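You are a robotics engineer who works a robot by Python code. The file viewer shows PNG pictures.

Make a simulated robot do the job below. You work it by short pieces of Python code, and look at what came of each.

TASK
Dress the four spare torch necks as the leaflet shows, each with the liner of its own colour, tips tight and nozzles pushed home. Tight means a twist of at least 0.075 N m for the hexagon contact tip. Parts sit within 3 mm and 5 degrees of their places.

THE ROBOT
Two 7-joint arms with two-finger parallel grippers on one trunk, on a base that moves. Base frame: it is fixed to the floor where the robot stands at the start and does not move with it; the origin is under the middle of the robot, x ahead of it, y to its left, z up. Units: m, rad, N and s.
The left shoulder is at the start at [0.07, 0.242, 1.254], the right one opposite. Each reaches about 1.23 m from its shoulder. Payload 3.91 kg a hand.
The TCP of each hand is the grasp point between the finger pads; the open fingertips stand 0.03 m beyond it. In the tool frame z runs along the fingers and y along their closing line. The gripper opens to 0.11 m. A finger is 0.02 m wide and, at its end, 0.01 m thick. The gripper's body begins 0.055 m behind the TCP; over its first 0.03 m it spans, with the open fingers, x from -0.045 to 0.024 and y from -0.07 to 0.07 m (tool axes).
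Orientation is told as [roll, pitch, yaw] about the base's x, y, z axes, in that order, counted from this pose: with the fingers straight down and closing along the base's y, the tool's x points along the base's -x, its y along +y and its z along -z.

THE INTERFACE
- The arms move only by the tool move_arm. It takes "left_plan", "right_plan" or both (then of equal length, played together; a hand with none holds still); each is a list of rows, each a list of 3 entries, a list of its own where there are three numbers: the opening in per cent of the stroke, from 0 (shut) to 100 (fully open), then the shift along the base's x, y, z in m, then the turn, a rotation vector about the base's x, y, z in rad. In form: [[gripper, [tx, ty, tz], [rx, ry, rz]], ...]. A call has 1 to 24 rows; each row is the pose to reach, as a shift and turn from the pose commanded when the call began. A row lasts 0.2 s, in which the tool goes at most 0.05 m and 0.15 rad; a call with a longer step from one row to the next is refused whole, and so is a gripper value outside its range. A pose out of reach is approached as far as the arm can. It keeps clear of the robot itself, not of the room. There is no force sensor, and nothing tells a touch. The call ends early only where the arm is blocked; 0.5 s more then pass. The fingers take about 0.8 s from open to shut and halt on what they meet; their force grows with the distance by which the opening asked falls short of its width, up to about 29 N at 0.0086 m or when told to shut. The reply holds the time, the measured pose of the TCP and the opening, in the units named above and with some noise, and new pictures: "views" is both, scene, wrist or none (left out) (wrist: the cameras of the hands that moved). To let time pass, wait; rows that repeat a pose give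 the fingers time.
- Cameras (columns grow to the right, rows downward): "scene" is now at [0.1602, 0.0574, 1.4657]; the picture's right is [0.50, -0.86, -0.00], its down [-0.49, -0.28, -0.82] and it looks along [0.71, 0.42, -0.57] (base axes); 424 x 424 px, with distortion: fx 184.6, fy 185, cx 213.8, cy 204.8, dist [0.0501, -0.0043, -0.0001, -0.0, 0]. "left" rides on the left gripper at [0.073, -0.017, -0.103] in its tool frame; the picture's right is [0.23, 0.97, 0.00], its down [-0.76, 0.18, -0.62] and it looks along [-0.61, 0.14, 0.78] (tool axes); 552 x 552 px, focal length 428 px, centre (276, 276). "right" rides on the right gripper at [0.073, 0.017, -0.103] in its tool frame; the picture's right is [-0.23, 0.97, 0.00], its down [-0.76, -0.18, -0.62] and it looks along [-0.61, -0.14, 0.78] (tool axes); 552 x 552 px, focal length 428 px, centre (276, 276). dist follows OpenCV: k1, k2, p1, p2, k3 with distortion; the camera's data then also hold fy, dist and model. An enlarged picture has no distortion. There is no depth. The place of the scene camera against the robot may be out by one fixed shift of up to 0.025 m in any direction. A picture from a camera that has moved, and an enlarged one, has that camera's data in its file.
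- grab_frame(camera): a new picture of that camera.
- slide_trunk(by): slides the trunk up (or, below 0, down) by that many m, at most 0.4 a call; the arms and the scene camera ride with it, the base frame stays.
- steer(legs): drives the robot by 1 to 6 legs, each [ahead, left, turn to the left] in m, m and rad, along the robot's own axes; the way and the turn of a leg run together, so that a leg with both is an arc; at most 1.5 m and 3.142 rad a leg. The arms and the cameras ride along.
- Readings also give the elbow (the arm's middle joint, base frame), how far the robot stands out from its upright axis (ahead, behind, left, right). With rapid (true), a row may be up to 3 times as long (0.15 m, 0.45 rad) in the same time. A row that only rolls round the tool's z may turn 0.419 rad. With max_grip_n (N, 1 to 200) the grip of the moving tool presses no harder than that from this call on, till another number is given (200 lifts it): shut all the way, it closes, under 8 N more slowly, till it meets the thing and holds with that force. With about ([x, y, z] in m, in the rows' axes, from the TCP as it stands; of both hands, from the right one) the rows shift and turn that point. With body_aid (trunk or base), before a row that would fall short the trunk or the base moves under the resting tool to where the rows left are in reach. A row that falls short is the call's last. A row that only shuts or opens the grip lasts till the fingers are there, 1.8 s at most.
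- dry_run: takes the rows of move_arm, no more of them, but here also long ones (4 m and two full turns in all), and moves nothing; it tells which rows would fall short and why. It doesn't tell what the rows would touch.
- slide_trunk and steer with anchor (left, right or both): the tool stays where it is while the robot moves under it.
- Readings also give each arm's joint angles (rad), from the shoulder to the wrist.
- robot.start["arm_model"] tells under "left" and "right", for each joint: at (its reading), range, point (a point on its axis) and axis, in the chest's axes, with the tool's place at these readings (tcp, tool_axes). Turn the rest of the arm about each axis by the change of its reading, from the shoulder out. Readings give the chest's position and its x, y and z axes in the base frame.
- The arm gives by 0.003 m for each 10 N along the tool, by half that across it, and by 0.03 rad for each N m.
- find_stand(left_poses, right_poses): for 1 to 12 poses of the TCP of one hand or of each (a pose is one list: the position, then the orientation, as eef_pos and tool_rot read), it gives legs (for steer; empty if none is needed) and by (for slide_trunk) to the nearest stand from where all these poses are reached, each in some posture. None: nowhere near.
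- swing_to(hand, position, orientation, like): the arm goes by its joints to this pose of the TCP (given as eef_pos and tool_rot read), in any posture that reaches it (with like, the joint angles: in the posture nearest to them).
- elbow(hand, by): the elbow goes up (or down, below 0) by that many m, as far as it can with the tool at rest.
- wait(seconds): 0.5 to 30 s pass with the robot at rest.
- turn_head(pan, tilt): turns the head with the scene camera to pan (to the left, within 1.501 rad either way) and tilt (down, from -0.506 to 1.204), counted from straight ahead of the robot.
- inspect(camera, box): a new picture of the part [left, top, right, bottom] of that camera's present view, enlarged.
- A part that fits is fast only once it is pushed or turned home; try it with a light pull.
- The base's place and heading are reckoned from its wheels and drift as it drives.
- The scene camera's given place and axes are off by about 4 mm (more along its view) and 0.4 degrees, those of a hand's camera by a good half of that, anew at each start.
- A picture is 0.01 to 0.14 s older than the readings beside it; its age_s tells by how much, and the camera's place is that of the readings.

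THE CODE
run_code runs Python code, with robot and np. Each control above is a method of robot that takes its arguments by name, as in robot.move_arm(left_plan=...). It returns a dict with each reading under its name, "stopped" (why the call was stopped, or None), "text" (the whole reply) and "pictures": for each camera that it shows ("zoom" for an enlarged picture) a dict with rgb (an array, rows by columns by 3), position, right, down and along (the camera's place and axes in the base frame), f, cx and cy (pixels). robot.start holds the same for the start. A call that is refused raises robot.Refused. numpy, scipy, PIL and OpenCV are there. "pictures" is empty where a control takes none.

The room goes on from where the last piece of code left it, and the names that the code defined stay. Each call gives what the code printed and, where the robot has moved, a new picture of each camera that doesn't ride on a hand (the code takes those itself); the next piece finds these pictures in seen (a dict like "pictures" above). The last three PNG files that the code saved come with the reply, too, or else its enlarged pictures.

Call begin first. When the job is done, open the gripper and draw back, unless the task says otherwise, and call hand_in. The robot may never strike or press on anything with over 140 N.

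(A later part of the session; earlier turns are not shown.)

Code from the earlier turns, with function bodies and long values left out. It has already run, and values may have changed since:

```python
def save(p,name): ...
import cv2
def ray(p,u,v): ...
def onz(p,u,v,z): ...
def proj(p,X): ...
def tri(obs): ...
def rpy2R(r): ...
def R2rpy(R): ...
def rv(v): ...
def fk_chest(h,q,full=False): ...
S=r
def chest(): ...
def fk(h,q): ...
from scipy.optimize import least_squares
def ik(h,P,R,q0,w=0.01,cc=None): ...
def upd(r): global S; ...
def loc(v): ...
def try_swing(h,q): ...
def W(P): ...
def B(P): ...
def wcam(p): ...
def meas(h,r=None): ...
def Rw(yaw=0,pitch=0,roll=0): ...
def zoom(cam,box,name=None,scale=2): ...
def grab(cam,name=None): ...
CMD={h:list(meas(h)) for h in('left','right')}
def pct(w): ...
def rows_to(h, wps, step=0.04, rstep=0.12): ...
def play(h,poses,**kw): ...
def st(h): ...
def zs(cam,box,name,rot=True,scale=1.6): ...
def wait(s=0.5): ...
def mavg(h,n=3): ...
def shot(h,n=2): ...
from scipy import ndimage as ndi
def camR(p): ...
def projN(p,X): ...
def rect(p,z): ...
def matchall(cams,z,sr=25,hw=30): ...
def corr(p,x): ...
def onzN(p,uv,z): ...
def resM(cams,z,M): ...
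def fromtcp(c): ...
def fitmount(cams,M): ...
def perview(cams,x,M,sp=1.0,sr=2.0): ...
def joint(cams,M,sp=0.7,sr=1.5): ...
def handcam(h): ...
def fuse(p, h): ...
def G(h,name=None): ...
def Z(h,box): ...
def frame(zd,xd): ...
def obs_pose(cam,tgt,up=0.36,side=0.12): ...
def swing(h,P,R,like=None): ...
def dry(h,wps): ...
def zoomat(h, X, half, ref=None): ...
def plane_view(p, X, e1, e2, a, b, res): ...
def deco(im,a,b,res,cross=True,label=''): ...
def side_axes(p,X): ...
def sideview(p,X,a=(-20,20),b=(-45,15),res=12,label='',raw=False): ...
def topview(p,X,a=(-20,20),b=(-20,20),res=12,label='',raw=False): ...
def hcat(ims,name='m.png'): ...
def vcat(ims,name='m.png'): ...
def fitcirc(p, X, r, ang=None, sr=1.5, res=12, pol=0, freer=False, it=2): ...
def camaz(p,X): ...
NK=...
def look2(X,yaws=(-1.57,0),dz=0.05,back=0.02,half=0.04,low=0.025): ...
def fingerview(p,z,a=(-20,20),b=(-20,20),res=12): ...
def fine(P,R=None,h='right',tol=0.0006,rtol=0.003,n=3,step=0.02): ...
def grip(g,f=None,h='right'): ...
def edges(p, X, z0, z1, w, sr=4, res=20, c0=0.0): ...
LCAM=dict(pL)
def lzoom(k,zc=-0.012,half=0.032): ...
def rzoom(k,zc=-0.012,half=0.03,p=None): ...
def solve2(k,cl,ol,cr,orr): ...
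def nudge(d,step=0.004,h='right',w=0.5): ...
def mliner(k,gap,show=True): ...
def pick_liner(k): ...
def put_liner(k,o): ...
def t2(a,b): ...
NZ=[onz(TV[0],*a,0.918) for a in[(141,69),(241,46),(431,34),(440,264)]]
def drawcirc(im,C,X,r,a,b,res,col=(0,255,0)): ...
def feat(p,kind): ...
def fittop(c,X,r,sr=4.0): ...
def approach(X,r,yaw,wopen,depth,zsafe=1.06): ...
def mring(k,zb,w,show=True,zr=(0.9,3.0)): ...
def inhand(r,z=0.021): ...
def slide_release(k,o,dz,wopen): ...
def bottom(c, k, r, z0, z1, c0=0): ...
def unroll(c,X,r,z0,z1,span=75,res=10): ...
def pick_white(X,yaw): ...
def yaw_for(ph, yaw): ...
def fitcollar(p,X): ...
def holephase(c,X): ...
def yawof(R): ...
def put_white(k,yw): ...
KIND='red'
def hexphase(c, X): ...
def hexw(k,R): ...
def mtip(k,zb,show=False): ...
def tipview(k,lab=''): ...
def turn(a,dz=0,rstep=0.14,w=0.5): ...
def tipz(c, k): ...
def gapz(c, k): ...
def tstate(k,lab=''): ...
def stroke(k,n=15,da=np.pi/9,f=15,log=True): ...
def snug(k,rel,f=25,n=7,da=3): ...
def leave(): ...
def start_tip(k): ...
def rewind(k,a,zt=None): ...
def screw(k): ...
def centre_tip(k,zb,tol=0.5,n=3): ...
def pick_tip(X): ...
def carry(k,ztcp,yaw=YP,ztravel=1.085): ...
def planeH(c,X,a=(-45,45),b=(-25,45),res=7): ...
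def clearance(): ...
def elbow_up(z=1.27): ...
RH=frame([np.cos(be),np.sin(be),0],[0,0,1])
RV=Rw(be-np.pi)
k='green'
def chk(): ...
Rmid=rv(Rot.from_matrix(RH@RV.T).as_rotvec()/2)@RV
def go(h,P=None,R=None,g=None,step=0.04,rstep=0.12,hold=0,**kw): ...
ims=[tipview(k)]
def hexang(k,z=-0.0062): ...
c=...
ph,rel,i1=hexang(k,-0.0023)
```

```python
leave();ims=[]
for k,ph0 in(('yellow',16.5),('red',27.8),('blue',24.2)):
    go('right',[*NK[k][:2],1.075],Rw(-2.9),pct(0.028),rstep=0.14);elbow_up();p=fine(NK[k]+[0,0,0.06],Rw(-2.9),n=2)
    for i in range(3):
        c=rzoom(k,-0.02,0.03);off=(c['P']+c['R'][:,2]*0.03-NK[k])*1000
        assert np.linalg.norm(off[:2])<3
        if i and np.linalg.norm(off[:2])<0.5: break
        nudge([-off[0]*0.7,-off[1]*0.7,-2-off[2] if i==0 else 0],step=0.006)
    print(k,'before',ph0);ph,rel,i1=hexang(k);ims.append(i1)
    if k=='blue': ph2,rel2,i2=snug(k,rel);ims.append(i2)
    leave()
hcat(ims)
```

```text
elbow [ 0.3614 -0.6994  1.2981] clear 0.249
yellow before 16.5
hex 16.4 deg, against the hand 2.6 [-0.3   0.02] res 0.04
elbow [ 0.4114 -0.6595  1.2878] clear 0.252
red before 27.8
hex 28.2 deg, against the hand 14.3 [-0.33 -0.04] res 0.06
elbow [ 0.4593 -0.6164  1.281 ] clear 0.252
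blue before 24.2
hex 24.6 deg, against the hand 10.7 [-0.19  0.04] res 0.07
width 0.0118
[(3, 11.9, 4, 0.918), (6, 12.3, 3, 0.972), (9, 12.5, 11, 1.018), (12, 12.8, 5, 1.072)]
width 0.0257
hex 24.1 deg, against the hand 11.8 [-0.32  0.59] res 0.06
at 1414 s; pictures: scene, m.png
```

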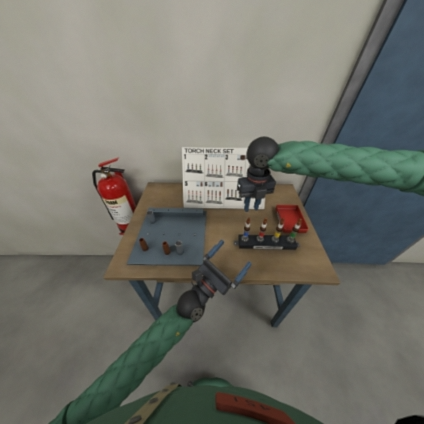

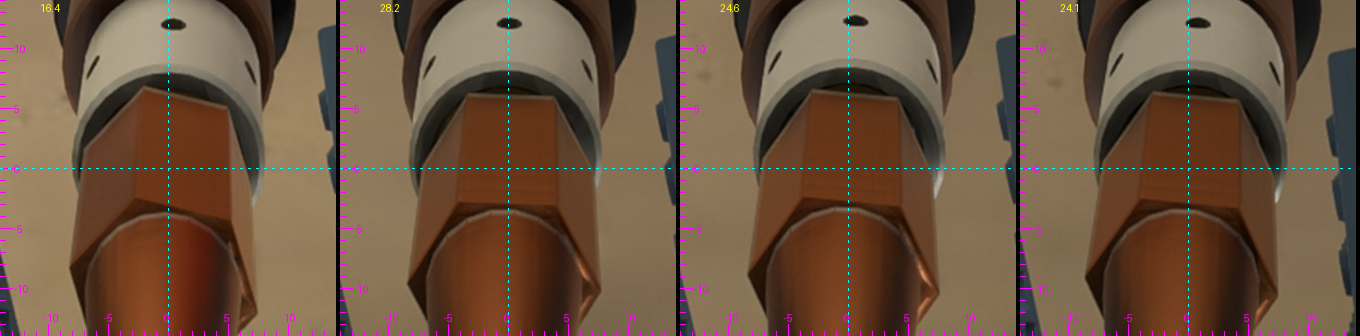

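```python
go('right',[0.66,0.0,1.09],Rw(-1.57),pct(0.05),rstep=0.14);elbow_up(1.32)
ims=[]
for i in (2,0):
    X=NZ[i];X[2]=0.920;V=[]
    for yaw in (-1.57,-3.1,0):
        go('right',X+[0,0,0.10],Rw(yaw),rstep=0.14);elbow_up();wait();V.append(zoomat('right',X-[0,0,0.02],0.04))
    ims.append(hcat([topview(c,X,a=(-20,20),b=(-20,20),res=11) for c in V]+[sideview(V[2],X,a=(-20,20),b=(-100,40),res=3.2)],None))
vcat(ims)
```

```text
elbow [ 0.5483 -0.4914  1.2944] clear 0.269
elbow [ 0.6044 -0.2265  1.2427] clear 0.219
elbow [ 0.6084 -0.226   1.261 ] clear 0.232
elbow [ 0.6125 -0.2221  1.3119] clear 0.273
elbow [ 0.5972 -0.3662  1.3004] clear 0.240
elbow [ 0.5888 -0.372   1.2566] clear 0.219
elbow [ 0.6019 -0.3604  1.3335] clear 0.256
at 1444 s; pictures: scene, m.png
```

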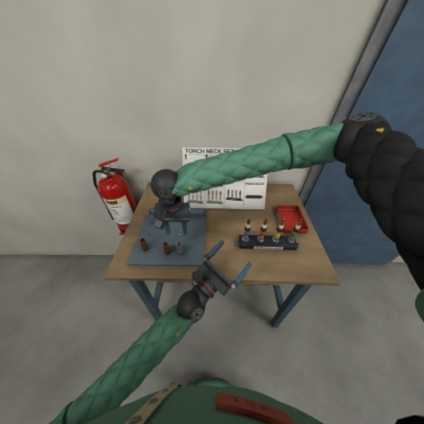

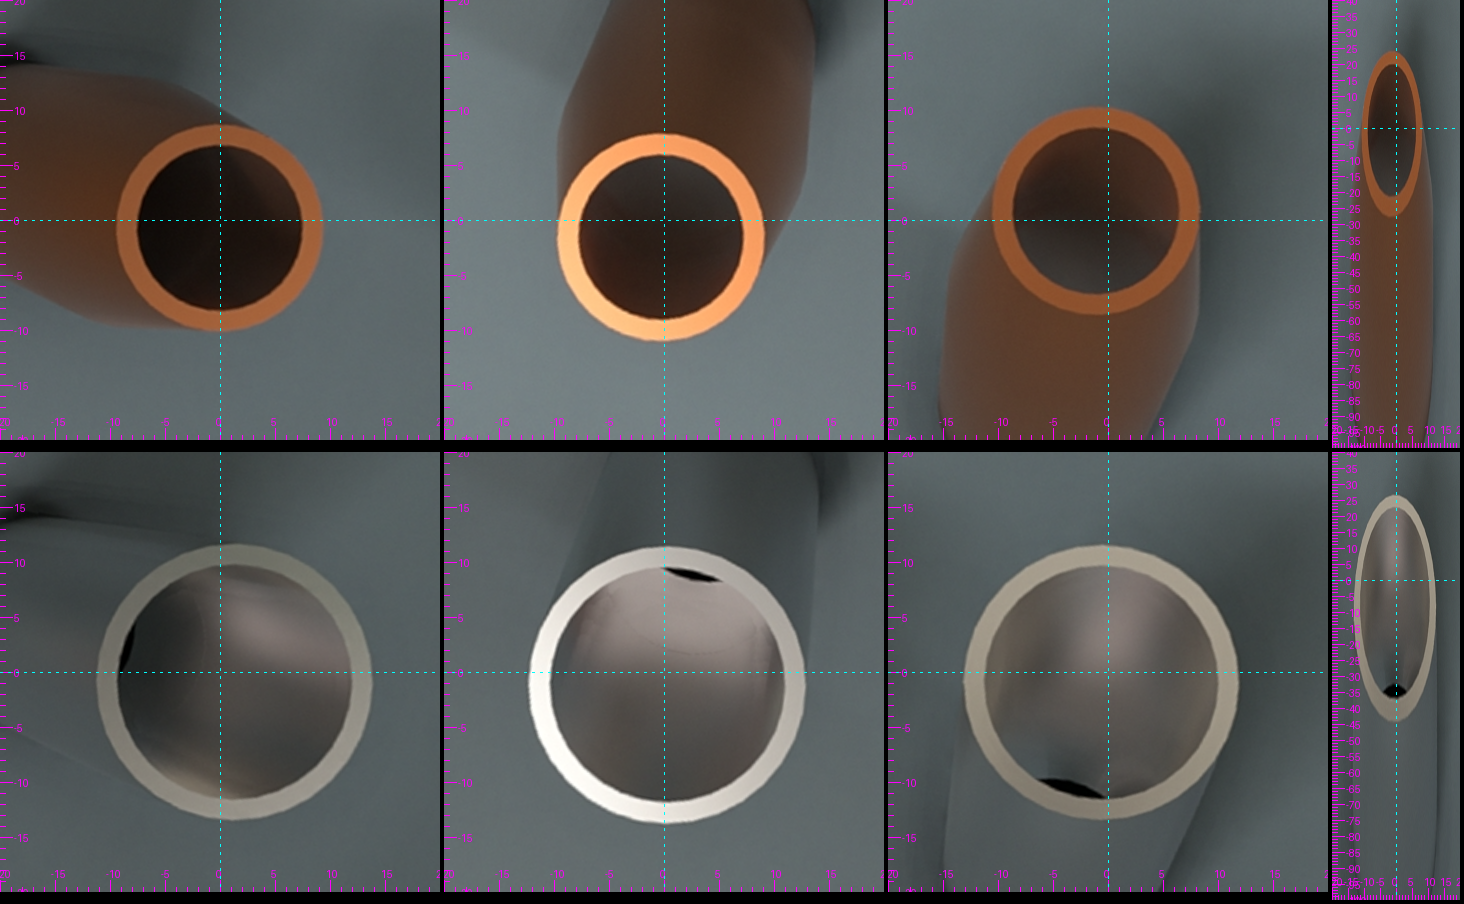

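```python
for X in NZ: X[2]=0.922
NZ[2][:2]+=[-0.0005,0.0007];NZ[0][:2]+=[-0.001,0]
def pick_noz(X,copper,yaw):
    global KIND
    KIND='red' if copper else 'lum';r=9.35 if copper else 12.5;R=Rw(yaw)
    P0=CMD['right'][0];go('right',[P0[0],P0[1],max(P0[2],1.06)]);go('right',[X[0],X[1],1.06],R,pct(0.044),rstep=0.14);elbow_up(1.32)
    go('right',X+[0,0,0.065]);wait()
    c=zoomat('right',X,0.024);C,e=fittop(c,X,r,5);print('seen',(C-X)*1000,e)
    im=drawcirc(topview(c,X,a=(-20,20),b=(-20,20),res=8),C,X,r,(-20,20),(-20,20),8);hcat([im],'a.png')
    assert e<0.15 and np.linalg.norm(C-X)<0.006,'fit'
    X[:2]=C[:2]
    p=fine(X+[0,0,0.04],R,n=3,rtol=0.002)
    c=zoomat('right',X,0.024,p);C,e=fittop(c,X,r,2.5);d=C-c['P'];print('rel',d*1000,e);assert np.abs(d[:2]).max()<0.003
    nudge([d[0]*1000,d[1]*1000,(X[2]-0.012-c['P'][2])*1000],step=0.008);p=G('right');print('at',(p['P']-X)*1000,R2rpy(p['R']),'clear %.3f'%clearance())
    grip(0,22);assert 0.022<S['right_gripper_width']<0.026
    def ih():
        p=G('right');Xc=p['P']+p['R']@np.array([0,0,0.01]);c=zoomat('right',Xc,0.04,p);return fingerview(c,0.01,a=(-25,25),b=(-35,30),res=5)
    i1=ih();nudge([0,0,12],step=0.002);i2=ih();print(S['right_gripper_width']);hcat([im,i1,i2],'a.png')
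pick_noz(NZ[2],True,0)
```

```text
elbow [ 0.6139 -0.217   1.3421] clear 0.306
seen [ 0.2401 -0.4672  0.    ] 0.011898744727442921
rel [ -0.7921   1.3811 -39.9262] 0.011086570762163168
at [ -0.825    0.6714 -11.44  ] [-0.0004 -0.004  -0.0004] clear 0.211
width 0.0249
0.0249
at 1457 s; pictures: scene, a.png
```

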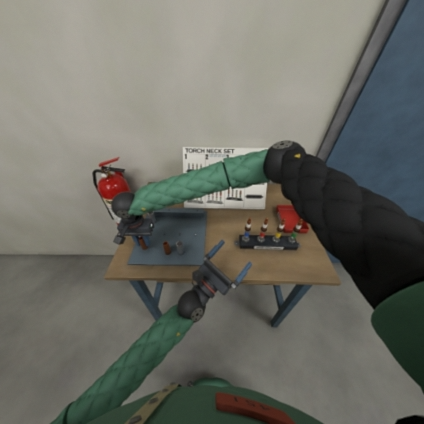

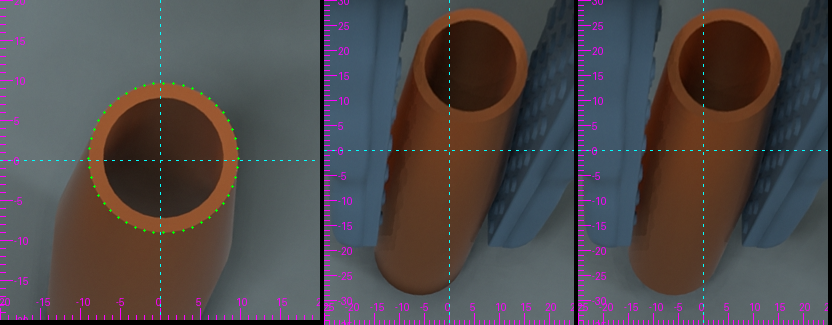

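```python
def mnoz(k,zb,show=False):
    cl=lzoom(k,0.008,0.052);cr=rzoom(k,-0.012,0.036)
    e1=edges(cl,NK[k],zb+1,zb+4,25.0);e2=edges(cl,NK[k],zb+15,zb+19,25.0)
    er=edges(cr,NK[k],zb+2,zb+6,25.0,sr=2.5)
    yh=cr['R'][:,1];tip=cr['P']+cr['R']@np.array([0,0,0.052]);oy=(tip-NK[k])@yh*1000
    o=np.linalg.solve(np.array([side_axes(cl,NK[k])[0][:2],yh[:2]]),[e1[0],oy]);o2=solve2(k,cl,e1[0],cr,er[0])
    print('off',o.round(2),o2.round(2),'tip',((tip-NK[k])*1000).round(1),e1,e2,er,cl['reg'],cr['reg'],R2rpy(cr['R']))
    if show: hcat([sideview(cl,NK[k],a=(-24,24),b=(-45,58),res=6),sideview(cr,NK[k],a=(-24,24),b=(-80,58),res=4.5)])
    return o
def nozbottom(k,z0,z1):
    im=np.sqrt(sideview(lzoom(k,(z0+z1)/2000,0.03),NK[k],a=(-11,11),b=(z0,z1),res=20,raw=True).astype(float)+4)
    v=np.concatenate([im[:,:25].mean(1),im[:,-25:].mean(1)],1);g=np.linalg.norm(ndi.gaussian_filter1d(v,3,axis=0,order=1),axis=1)
    return round(float(z1-(g.argmax()+0.5)/20),2)
k='green';carry(k,0.990+0.031+0.0525,0.45,1.10);zb=nozbottom(k,26.5,38);print(zb);o=mnoz(k,zb,True)
```

```text
30.43
off [-0.04 -0.38] [ 0.07 -0.57] tip [ 0.1 -0.4 31.2] (0.22, 25.4, 0.26) (0.27, 25.4, 0.25) (0.57, 24.9, 0.2) (-0.13, 24.8, 0.41) (array([-0.4 , -0.03]), 0.27) [ 0.001  -0.0028  0.4488]
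at 1468 s; pictures: scene, m.png
```

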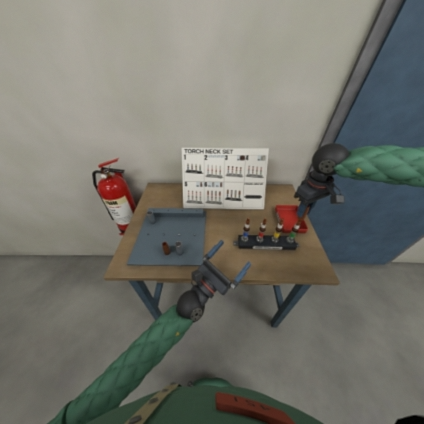

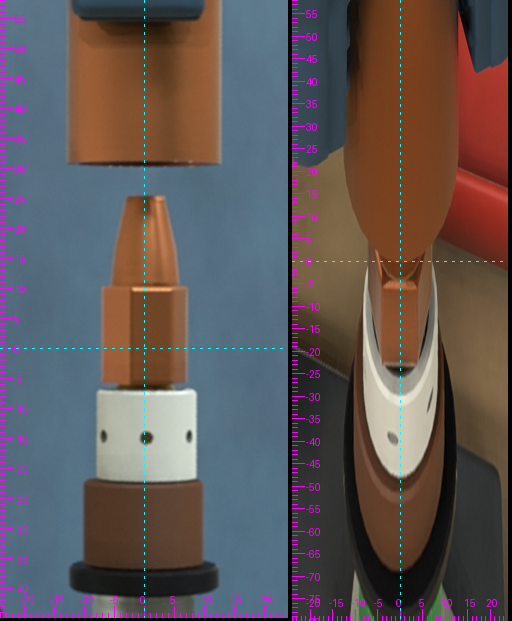

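```python
def nozview(k,lab=''): return sideview(lzoom(k,-0.028,0.024),NK[k],a=(-16,16),b=(-46,-10),res=9,label=lab)
nudge([-o[0]*0.7,-o[1]*0.7,-19.5-zb],step=0.006);o=mnoz(k,-19.5)
if np.linalg.norm(o)>0.45: nudge([-o[0]*0.7,-o[1]*0.7,0]);o=mnoz(k,-19.5)
assert np.linalg.norm(o)<0.9
zc=-19.5;ims=[nozview(k,'%.1f'%zc)]
for dz in(-5,-5,-4,-3.5):
    nudge([0,0,dz],step=0.0015);zc+=dz;ims.append(nozview(k,'%.1f'%zc));st('right')
hcat(ims)
```

```text
off [ 0.05 -0.19] [ 0.16 -0.38] tip [  0.2  -0.1 -17.9] (0.05, 25.05, 0.24) (-0.05, 25.05, 0.23) (0.4, 24.95, 0.42) (-0.23, 24.8, 0.39) (array([-0.66,  0.61]), 0.27) [-0.0003 -0.0017  0.4492]
right t 1472.5 P [ 0.6281 -0.3357  1.0196] err_mm [ 0.0635 -0.7934  1.03  ] rpy [ 0.001 -0.001  0.448] w 0.0249 q [1.573, 1.147, -1.859, 2.122, -1.728, 1.325, -2.592]
right t 1474.0 P [ 0.6278 -0.3346  1.0188] err_mm [-0.2647  0.3257  5.23  ] rpy [ 0.002 -0.001  0.45 ] w 0.0249 q [1.567, 1.145, -1.861, 2.119, -1.733, 1.319, -2.594]
right t 1475.4 P [ 0.6271 -0.3348  1.015 ] err_mm [-0.921   0.1869  5.43  ] rpy [-0.    -0.006  0.45 ] w 0.0243 q [1.564, 1.143, -1.861, 2.119, -1.74, 1.316, -2.592]
right t 1476.8 P [ 0.6281 -0.3359  1.0121] err_mm [ 0.1097 -1.0121  6.03  ] rpy [ 0.    -0.006  0.448] w 0.0247 q [1.559, 1.143, -1.862, 2.117, -1.744, 1.312, -2.592]
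at 1477 s; pictures: scene, m.png
```

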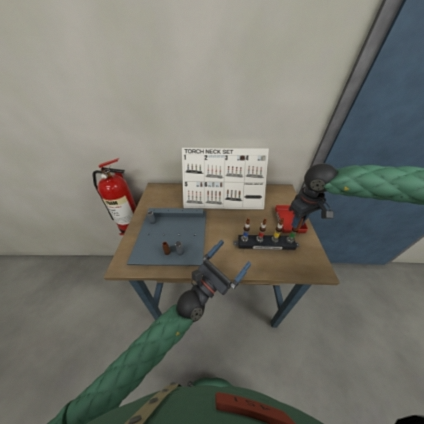

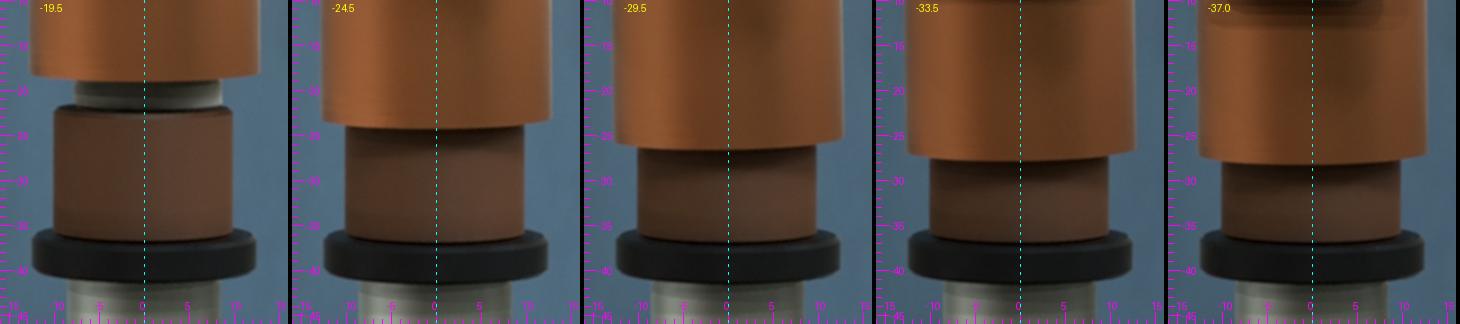

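```python
def nozgap(k):
    c=lzoom(k,-0.028,0.024);im=sideview(c,NK[k],a=(-16,16),b=(-46,-10),res=9);return im
def over_top(k,ztip,w):
    nudge([0,0,3],step=0.003,w=0);grip(pct(0.042));go('right',NK[k]+[0,0,0.03+ztip/1000+0.006],step=0.01);go('right',None,None,pct(w),hold=4)
    for i in range(2):
        c=rzoom(k,-0.02,0.03);off=(c['P']+c['R'][:,2]*0.03-NK[k])*1000;print(off.round(1),c['reg'])
        if i==0: assert np.linalg.norm(off[:2])<3;nudge([-off[0]*0.7,-off[1]*0.7,ztip-off[2]])
    return off
def wide(k,lab=''): return sideview(lzoom(k,0.0,0.05),NK[k],a=(-20,20),b=(-46,48),res=5,label=lab)
off=over_top(k,41,0.004);ims=[wide(k)];zc=off[2]
for dz in(-7,-4,-3):
    nudge([0,0,dz],step=0.001);zc+=dz;ims.append(wide(k,'%.1f'%zc));st('right')
hcat(ims)
```

```text
width 0.0425
[ 0.   0.4 47.5] (array([ 0.31, -0.34]), 0.27)
[-0.1 -0.3 40.9] (array([0.29, 0.36]), 0.31)
right t 1485.6 P [ 0.6268 -0.336   1.0588] err_mm [-1.1966 -0.5427  5.2762] rpy [0.003 0.001 0.447] w 0.0043 q [1.609, 1.159, -1.826, 2.136, -1.679, 1.375, -2.602]
right t 1487.2 P [ 0.6277 -0.3364  1.0552] err_mm [-0.2542 -0.8919  5.6762] rpy [0.003 0.002 0.449] w 0.0043 q [1.604, 1.157, -1.827, 2.135, -1.682, 1.372, -2.602]
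right t 1488.5 P [ 0.6279 -0.3362  1.0505] err_mm [-0.1069 -0.7236  3.9762] rpy [0.003 0.002 0.449] w 0.0043 q [1.599, 1.157, -1.829, 2.133, -1.688, 1.367, -2.602]
at 1489 s; pictures: scene, m.png
```

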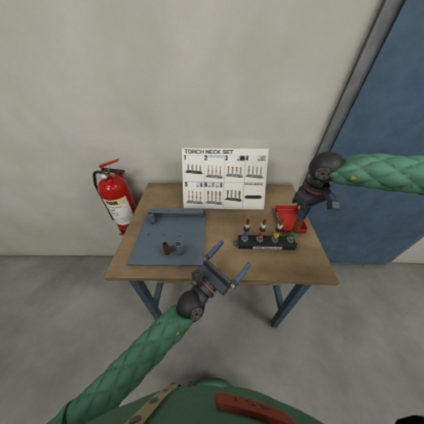

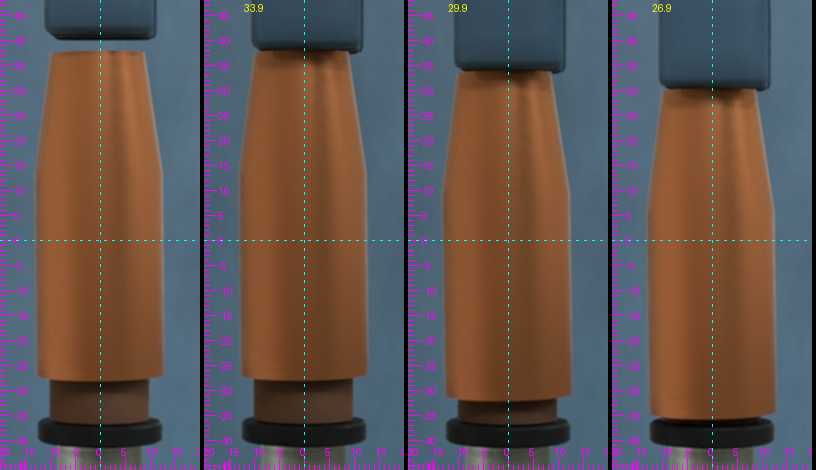

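```python
ims=[]
for dz in(-2.5,-2.5):
    nudge([0,0,dz],step=0.001);zc+=dz;ims.append(nozview(k,'%.1f'%zc));st('right')
nudge([0,0,12],step=0.003);nudge([0,0,30],step=0.01);ims+= [nozview(k,'free'),wide(k)];hcat(ims)
```

```text
right t 1489.8 P [ 0.6274 -0.3365  1.0487] err_mm [-0.595  -1.0097  4.6762] rpy [0.003 0.002 0.449] w 0.0043 q [1.595, 1.157, -1.829, 2.133, -1.691, 1.365, -2.602]
right t 1491.0 P [ 0.6272 -0.3364  1.0486] err_mm [-0.7885 -0.9592  7.0762] rpy [0.003 0.004 0.449] w 0.0043 q [1.593, 1.154, -1.829, 2.129, -1.689, 1.367, -2.602]
at 1494 s; pictures: scene, m.png
```

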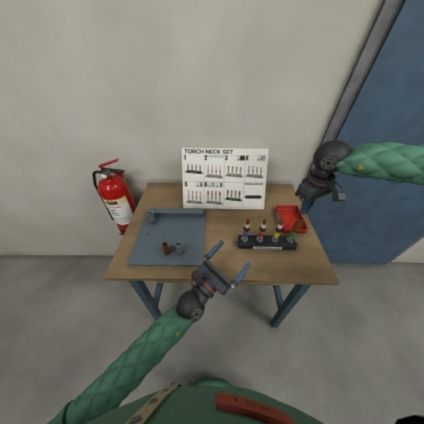

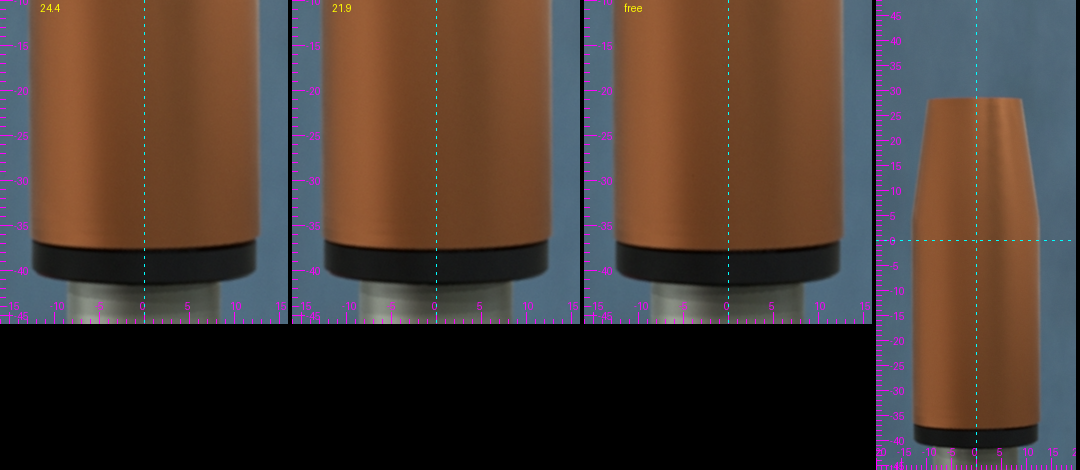

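```python
go('right',[*CMD['right'][0][:2],1.11]);go('right',[0.70,0.0,1.11],Rw(0))
NZ[3][:2]=[0.7485,0.2815];pick_noz(NZ[3],False,0)
k='yellow';carry(k,0.990+0.031+0.0535,0.45,1.11);zb=nozbottom(k,26.5,38);print(zb);o=mnoz(k,zb,True)
```

```text
elbow [ 0.6155 -0.1974  1.337 ] clear 0.307
seen [-0.2206  0.2488  0.    ] 0.0541615026068645
rel [ -0.9828   0.22   -39.2886] 0.06582100366769236
at [ -0.3117  -0.2751 -11.3418] [ 0.003  -0.0033  0.0024] clear 0.212
width 0.0245
0.0245
31.68
off [0.5  0.41] [0.75 0.06] tip [-0.9 -0.3 32. ] (-0.65, 25.4, 0.24) (-0.6, 25.4, 0.23) (0.07, 24.6, 0.24) (-0.28, 24.8, 0.31) (array([0.4 , 0.39]), 0.21) [0.0011 0.0009 0.4476]
at 1523 s; pictures: scene, a.png, m.png
```

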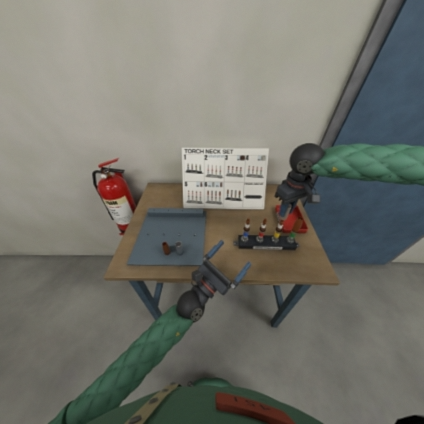

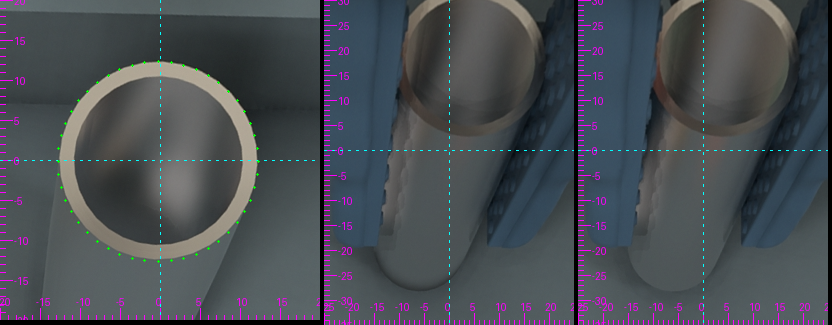

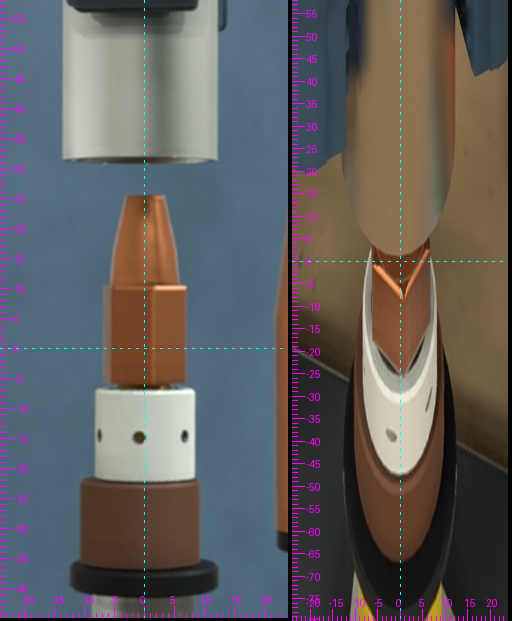

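```python
def start_noz(k,o,zb):
    er=edges(lzoom(k),NK[k],-34,-25,19.9,sr=2);e1=side_axes(LCAM,NK[k])[0][:2];tg=e1*er[0]*0.5;print('ring',er)
    d=o-tg;nudge([-d[0]*0.7,-d[1]*0.7,-19.5-zb],step=0.006)
    for i in range(3):
        d=mnoz(k,-19.5)-tg
        if np.linalg.norm(d)<0.5 or i==2: break
        assert np.linalg.norm(d)<2;nudge([-d[0]*0.6,-d[1]*0.6,0])
    assert np.linalg.norm(d)<0.9
    zc=-19.5;ims=[nozview(k,'%.1f'%zc)]
    for dz in(-5,-5.5):
        nudge([0,0,dz],step=0.0015);zc+=dz;ims.append(nozview(k,'%.1f'%zc));st('right')
    hcat(ims)
start_noz(k,o,zb)
```

```text
ring (-0.68, 19.9, 0.42)
off [ 0.35 -0.5 ] [ 0.45 -0.65] tip [ -0.9  -1.  -17.2] (-0.0, 25.4, 0.15) (-0.0, 25.4, 0.19) (0.72, 24.6, 0.1) (-0.38, 24.8, 0.3) (array([-0.17,  0.68]), 0.28) [0.0059 0.0023 0.4476]
off [ 0.37 -0.52] [ 0.48 -0.69] tip [ -0.9  -1.  -17.2] (-0.0, 25.4, 0.15) (-0.03, 25.4, 0.19) (0.77, 24.6, 0.1) (-0.38, 24.8, 0.33) (array([-0.14,  0.69]), 0.27) [0.0059 0.0024 0.4475]
off [ 0.42 -0.28] [ 0.59 -0.52] tip [ -0.9  -0.9 -17.6] (-0.18, 25.4, 0.16) (0.05, 25.4, 0.17) (0.62, 24.6, 0.08) (-0.38, 24.8, 0.32) (array([-0.38,  0.11]), 0.31) [0.0025 0.     0.4474]
right t 1529.1 P [ 0.6276 -0.271   1.0208] err_mm [-1.2355 -0.4069  2.48  ] rpy [-0.     0.001  0.446] w 0.0245 q [1.545, 1.042, -1.833, 2.135, -1.74, 1.339, -2.471]
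right t 1530.7 P [ 0.6284 -0.2717  1.0173] err_mm [-0.4909 -1.1179  4.48  ] rpy [-0.     0.001  0.446] w 0.0245 q [1.539, 1.04, -1.833, 2.131, -1.745, 1.335, -2.473]
at 1531 s; pictures: scene, m.png
```

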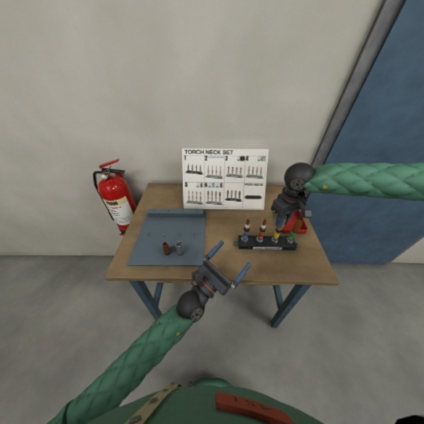

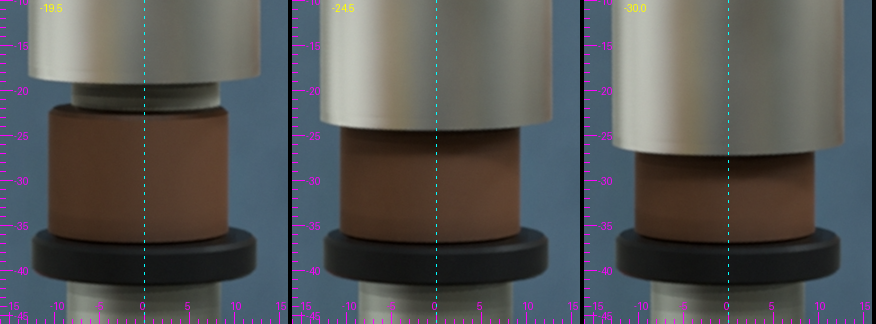

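```python
def press_home(k,w):
    off=over_top(k,42,w);ims=[wide(k)];zc=off[2]
    for tgt in(33,28,24.5,22):
        nudge([0,0,tgt-zc],step=0.001);zc=tgt;P,_=meas('right');lag=(P[2]-CMD['right'][0][2])*1000;print(tgt,'lag %.1f'%lag,S['right_gripper_width'])
        if tgt in(28,22): ims.append(wide(k,'%.1f'%zc))
        if lag>9: break
    nudge([0,0,12],step=0.003);nudge([0,0,30],step=0.01);ims+=[nozview(k,'free'),wide(k)];hcat(ims,'b.png')
press_home(k,0.012)
```

```text
width 0.0426
[ 0.3 -0.  47.7] (array([0.18, 0.01]), 0.17)
[ 0.5 -0.1 41.9] (array([-0.17,  0.74]), 0.19)
33 lag 4.3 0.0124
28 lag 4.2 0.0124
24.5 lag 4.4 0.0128
22 lag 6.5 0.0128
at 1548 s; pictures: scene, b.png
```

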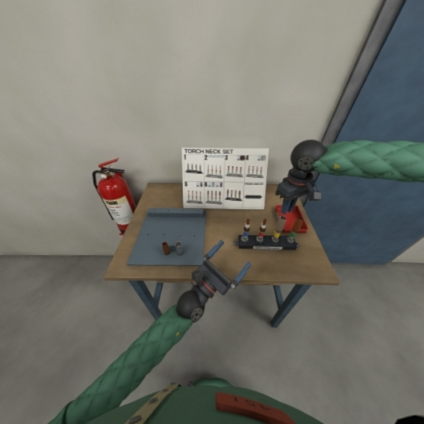

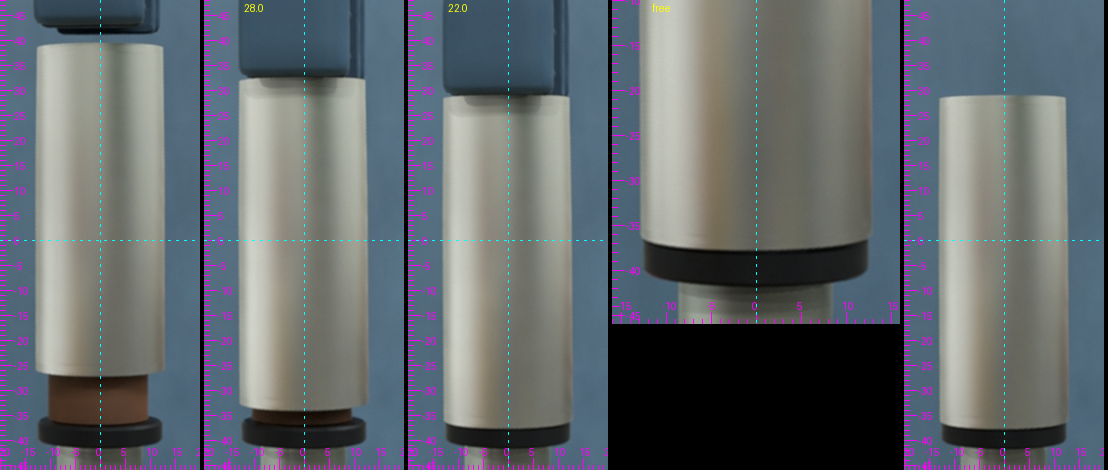

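```python
go('right',[*CMD['right'][0][:2],1.11]);go('right',[0.68,0.0,1.11],Rw(-1.0))
pick_noz(NZ[0],False,-1.57)
k='red';carry(k,0.990+0.031+0.0535,0.45,1.11);zb=nozbottom(k,26.5,38);print(zb);o=mnoz(k,zb,True)
```

```text
elbow [ 0.6002 -0.3668  1.3351] clear 0.278
seen [0.1259 0.0578 0.    ] 0.0670395911243066
rel [ -0.341    0.9468 -39.4233] 0.061681852094206804
at [ -0.1601   0.8325 -12.0933] [ 0.0046 -0.0041 -1.5686] clear 0.162
width 0.0251
0.0251
32.23
off [ 1.13 -0.14] [ 1.42 -0.46] tip [-0.3 -0.7 33.4] (-0.75, 25.4, 0.33) (-0.65, 25.4, 0.31) (0.7, 25.05, 0.11) (-0.13, 24.8, 0.29) (array([-0.12,  0.55]), 0.16) [-0.0044 -0.0021  0.4483]
at 1580 s; pictures: scene, a.png, m.png
```

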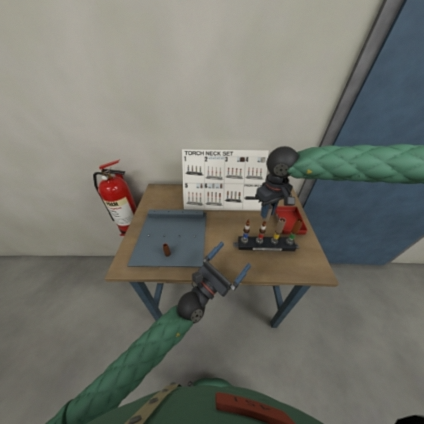

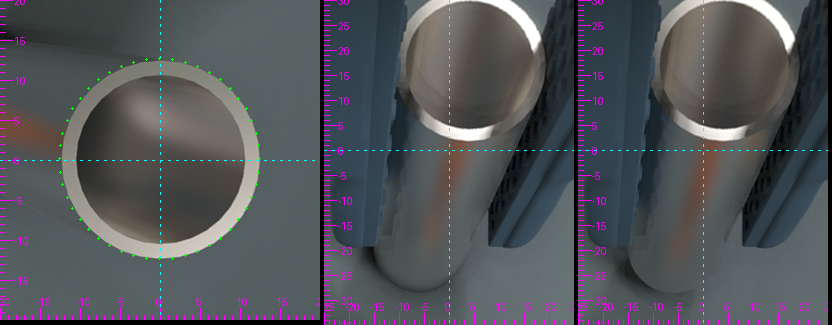

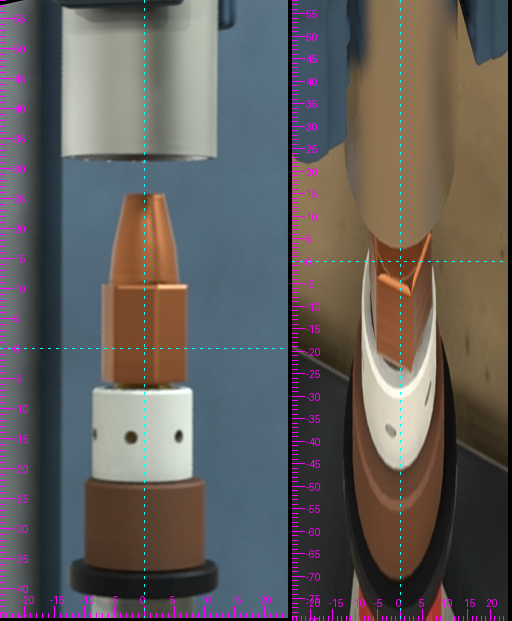

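```python
start_noz(k,o,zb)
```

```text
ring (0.15, 19.95, 0.36)
off [0.5  0.12] [ 0.84 -0.26] tip [ -0.8  -0.6 -18.5] (-0.45, 25.35, 0.23) (-0.18, 25.4, 0.2) (0.4, 24.85, 0.12) (-0.18, 24.8, 0.27) (array([0.12, 0.34]), 0.23) [-0.0055 -0.0004  0.4485]
off [0.48 0.14] [ 0.82 -0.24] tip [ -0.8  -0.6 -18.5] (-0.45, 25.35, 0.24) (-0.18, 25.4, 0.22) (0.37, 24.8, 0.12) (-0.18, 24.8, 0.29) (array([0.16, 0.29]), 0.25) [-0.0056 -0.0003  0.4485]
off [0.41 0.14] [ 0.78 -0.27] tip [ -0.9  -0.6 -18.6] (-0.4, 25.35, 0.23) (-0.05, 25.4, 0.21) (0.4, 24.85, 0.11) (0.02, 24.8, 0.29) (array([0.69, 0.07]), 0.23) [-0.0073 -0.0048  0.4478]
right t 1585.7 P [ 0.6288 -0.2085  1.0192] err_mm [-0.2829 -1.044   1.43  ] rpy [-0.005 -0.002  0.447] w 0.0251 q [1.522, 0.925, -1.82, 2.131, -1.763, 1.346, -2.354]
right t 1587.4 P [ 0.6295 -0.2075  1.017 ] err_mm [ 0.3819 -0.0806  4.73  ] rpy [-0.005 -0.004  0.449] w 0.0248 q [1.518, 0.923, -1.82, 2.128, -1.768, 1.344, -2.358]
at 1587 s; pictures: scene, m.png
```

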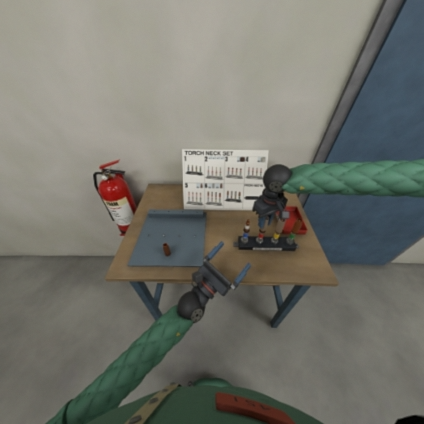

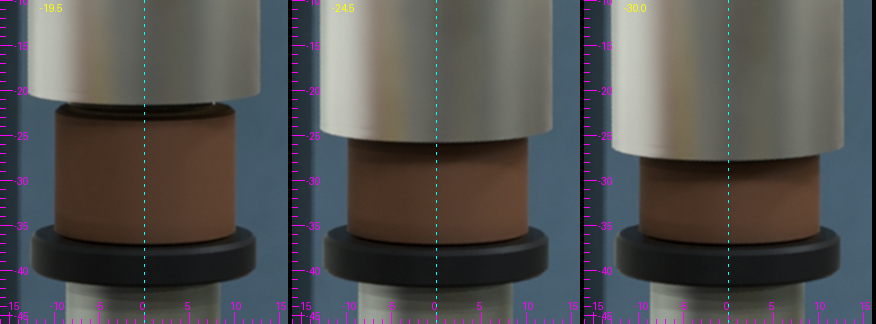

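```python
press_home(k,0.012)
go('right',[*CMD['right'][0][:2],1.11]);go('right',[0.66,0.0,1.11],Rw(0))
pick_noz(NZ[1],True,0)
k='blue';carry(k,0.990+0.031+0.0535,0.45,1.11);zb=nozbottom(k,26.5,38);print(zb);o=mnoz(k,zb,True)
```

```text
width 0.0418
[ 0.  -0.6 47.6] (array([0.33, 0.13]), 0.14)
[ 0.5  0.2 42.5] (array([0.54, 0.38]), 0.14)
33 lag 4.8 0.0121
28 lag 4.7 0.0121
24.5 lag 3.9 0.0121
22 lag 6.4 0.0121
elbow [ 0.6076 -0.3125  1.33  ] clear 0.281
seen [-2.0065  0.2224  0.    ] 0.009539523701325946
rel [  0.2407  -1.2619 -40.5802] 0.011569554082697591
at [  0.0157  -1.2171 -12.4684] [-0.0042 -0.0043  0.0033] clear 0.170
width 0.0252
0.0252
32.83
off [0.62 0.25] [0.48 0.36] tip [ 0.1  0.2 32.3] (-0.58, 25.4, 0.21) (-0.9, 25.15, 0.23) (-0.28, 24.6, 0.33) (-0.43, 24.8, 0.35) (array([0.38, 0.08]), 0.22) [-0.0052  0.0008  0.4513]
at 1633 s; pictures: scene, b.png, a.png, m.png
```

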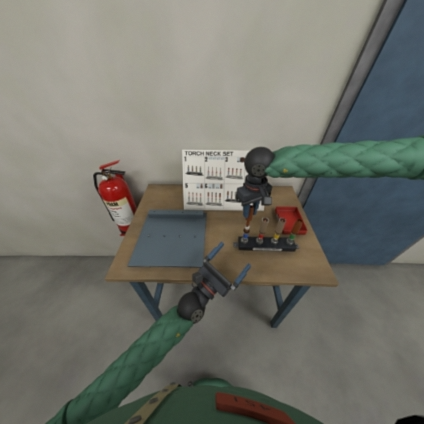

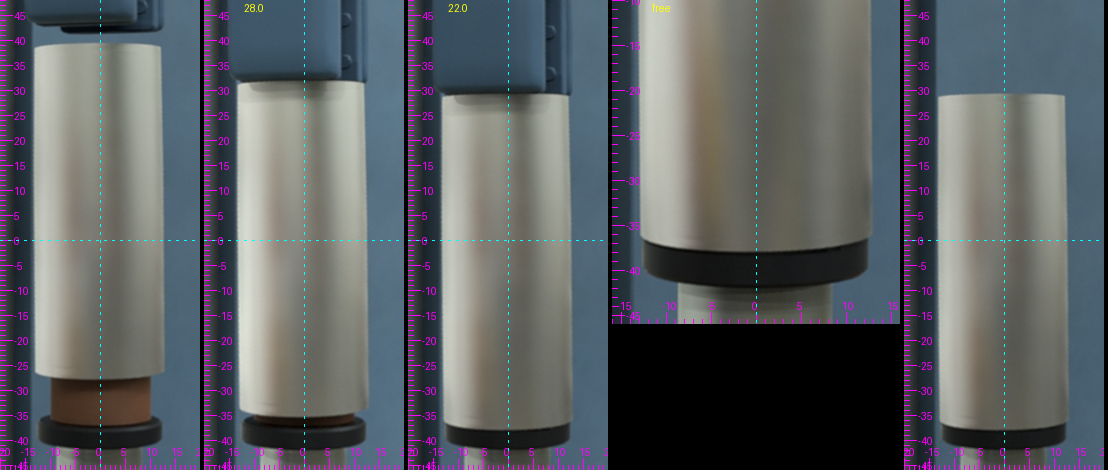

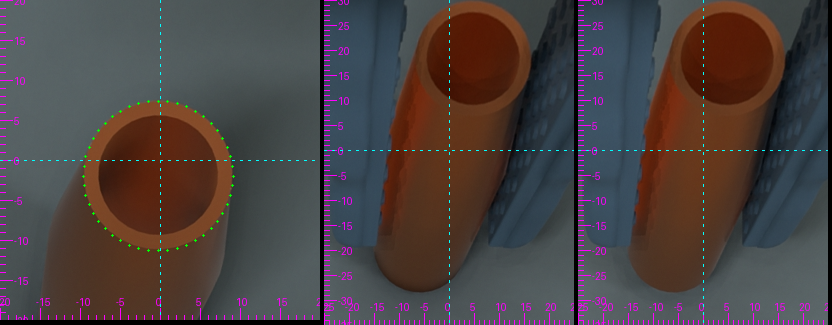

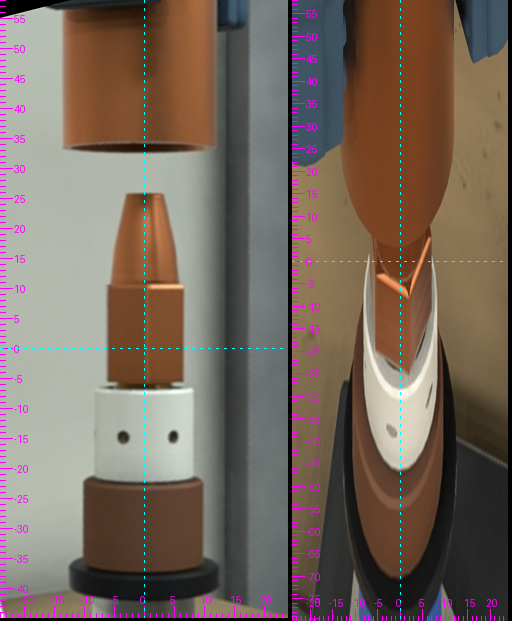

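```python
start_noz(k,o,zb)
```

```text
ring (-0.13, 20.0, 0.86)
off [ 0.03 -0.25] [ 0.14 -0.33] tip [  0.5  -0.1 -18.1] (0.17, 25.4, 0.21) (-0.23, 25.4, 0.25) (0.35, 24.95, 0.39) (-0.38, 24.8, 0.35) (array([-0.31,  0.17]), 0.14) [-0.0049  0.001   0.4519]
right t 1637.3 P [ 0.6319 -0.1429  1.0182] err_mm [0.4829 0.3953 1.03  ] rpy [-0.005  0.001  0.45 ] w 0.0252 q [1.501, 0.803, -1.798, 2.105, -1.766, 1.363, -2.262]
right t 1638.9 P [ 0.6309 -0.1435  1.0162] err_mm [-0.4931 -0.1768  4.53  ] rpy [-0.005  0.     0.45 ] w 0.0252 q [1.496, 0.803, -1.799, 2.103, -1.77, 1.361, -2.262]
at 1639 s; pictures: scene, m.png
```

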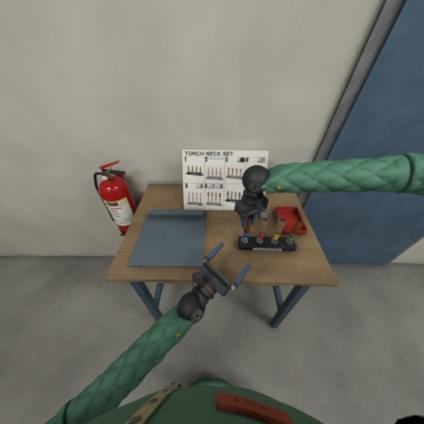

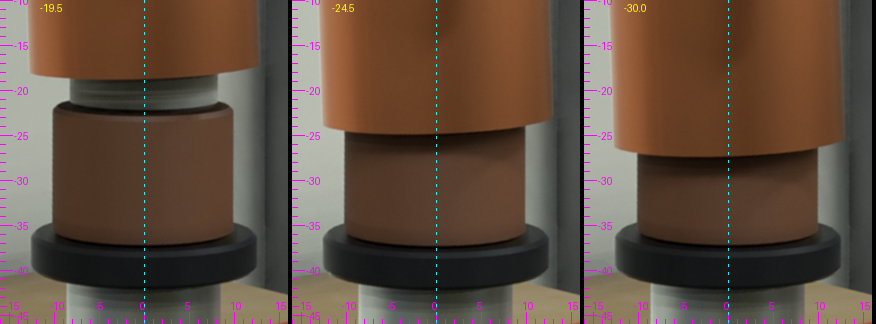

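```python
press_home(k,0.004)
hcat([sideview(lzoom(kk,-0.01,0.06),NK[kk],a=(-18,18),b=(-65,36),res=7,label=kk) for kk in NK])
```

```text
width 0.0421
[ 0.3 -0.4 47.3] (array([0.09, 0.43]), 0.31)
[ 0.5 -0.2 43.2] (array([ 1.01, -0.3 ]), 0.29)
33 lag 4.1 0.0044
28 lag 4.1 0.0044
24.5 lag 5.1 0.0044
22 lag 7.6 0.0044
at 1658 s; pictures: scene, b.png, m.png
```

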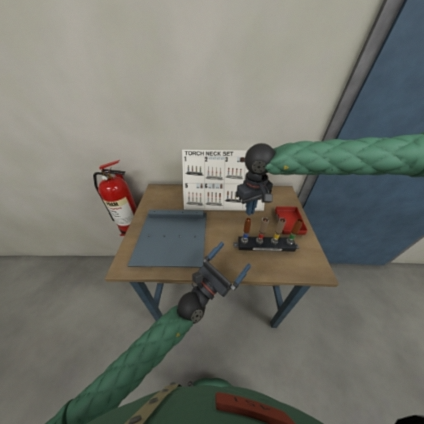

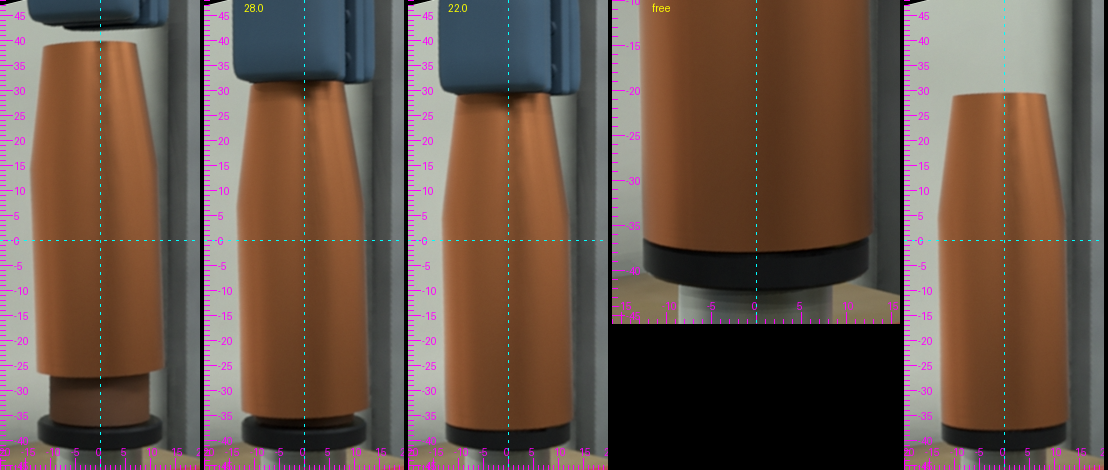

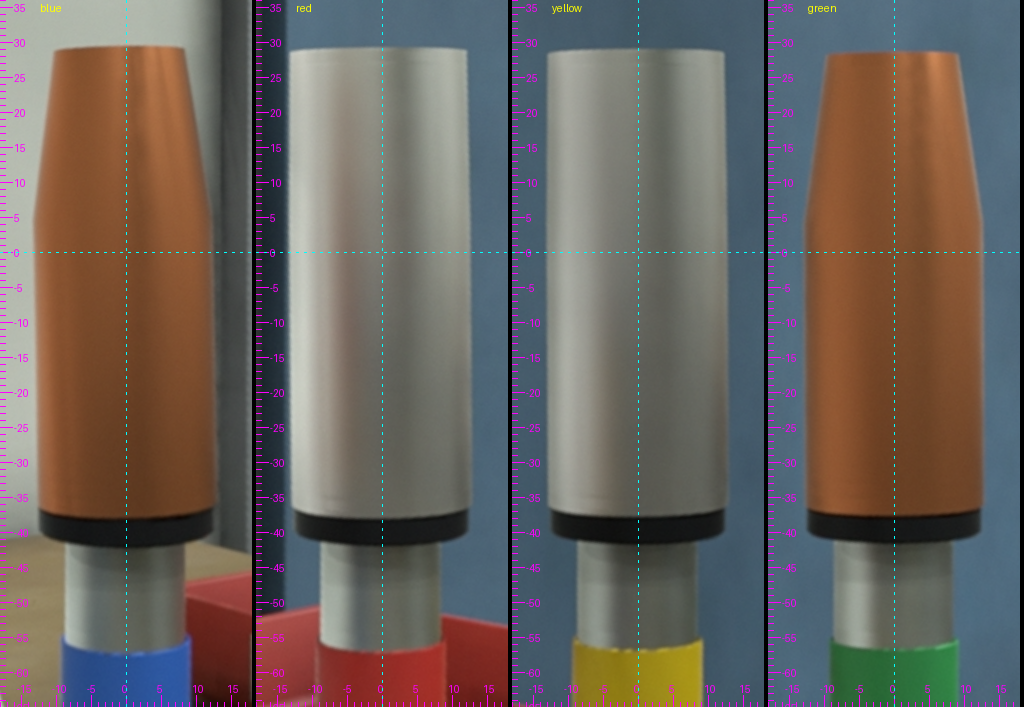

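```python
ims=[];tops=[]
for k in NK:
    go('right',[*NK[k][:2],1.09],Rw(0.45),pct(0.042),hold=2);p=fine(NK[k]+[0,0,0.072],Rw(0.45),n=2)
    c=rzoom(k,0.0,0.04);tops.append(topview(c,NK[k]+[0,0,0.029],a=(-16,16),b=(-16,16),res=9,label=k))
    for i in range(3):
        c=rzoom(k,-0.02,0.03);off=(c['P']+c['R'][:,2]*0.03-NK[k])*1000
        assert np.linalg.norm(off[:2])<3
        if i and np.linalg.norm(off[:2])<0.5: break
        nudge([-off[0]*0.7,-off[1]*0.7,-12-off[2] if i==0 else 0],step=0.01)
    grip(0,18);z0=meas('right')[0][2];nudge([0,0,2],step=0.001);print(k,'hand rose %.1f'%((meas('right')[0][2]-z0)*1000));ims.append(nozview(k,k+' pulled'))
    nudge([0,0,-5],step=0.001);nudge([0,0,3],step=0.001);grip(pct(0.042));nudge([0,0,55],step=0.012,w=0)
hcat(ims,'a.png');hcat(tops,'b.png')
go('right',[0.63,-0.34,1.16]);wait()
hcat([sideview(lzoom(kk,-0.01,0.06),NK[kk],a=(-18,18),b=(-60,36),res=6,label=kk) for kk in NK])
```

```text
width 0.0253
blue hand rose 0.0
width 0.0422
width 0.0251
red hand rose 0.0
width 0.0419
width 0.0243
yellow hand rose 0.0
width 0.0415
width 0.0247
green hand rose 0.0
width 0.0427
at 1716 s; pictures: scene, a.png, b.png, m.png
```

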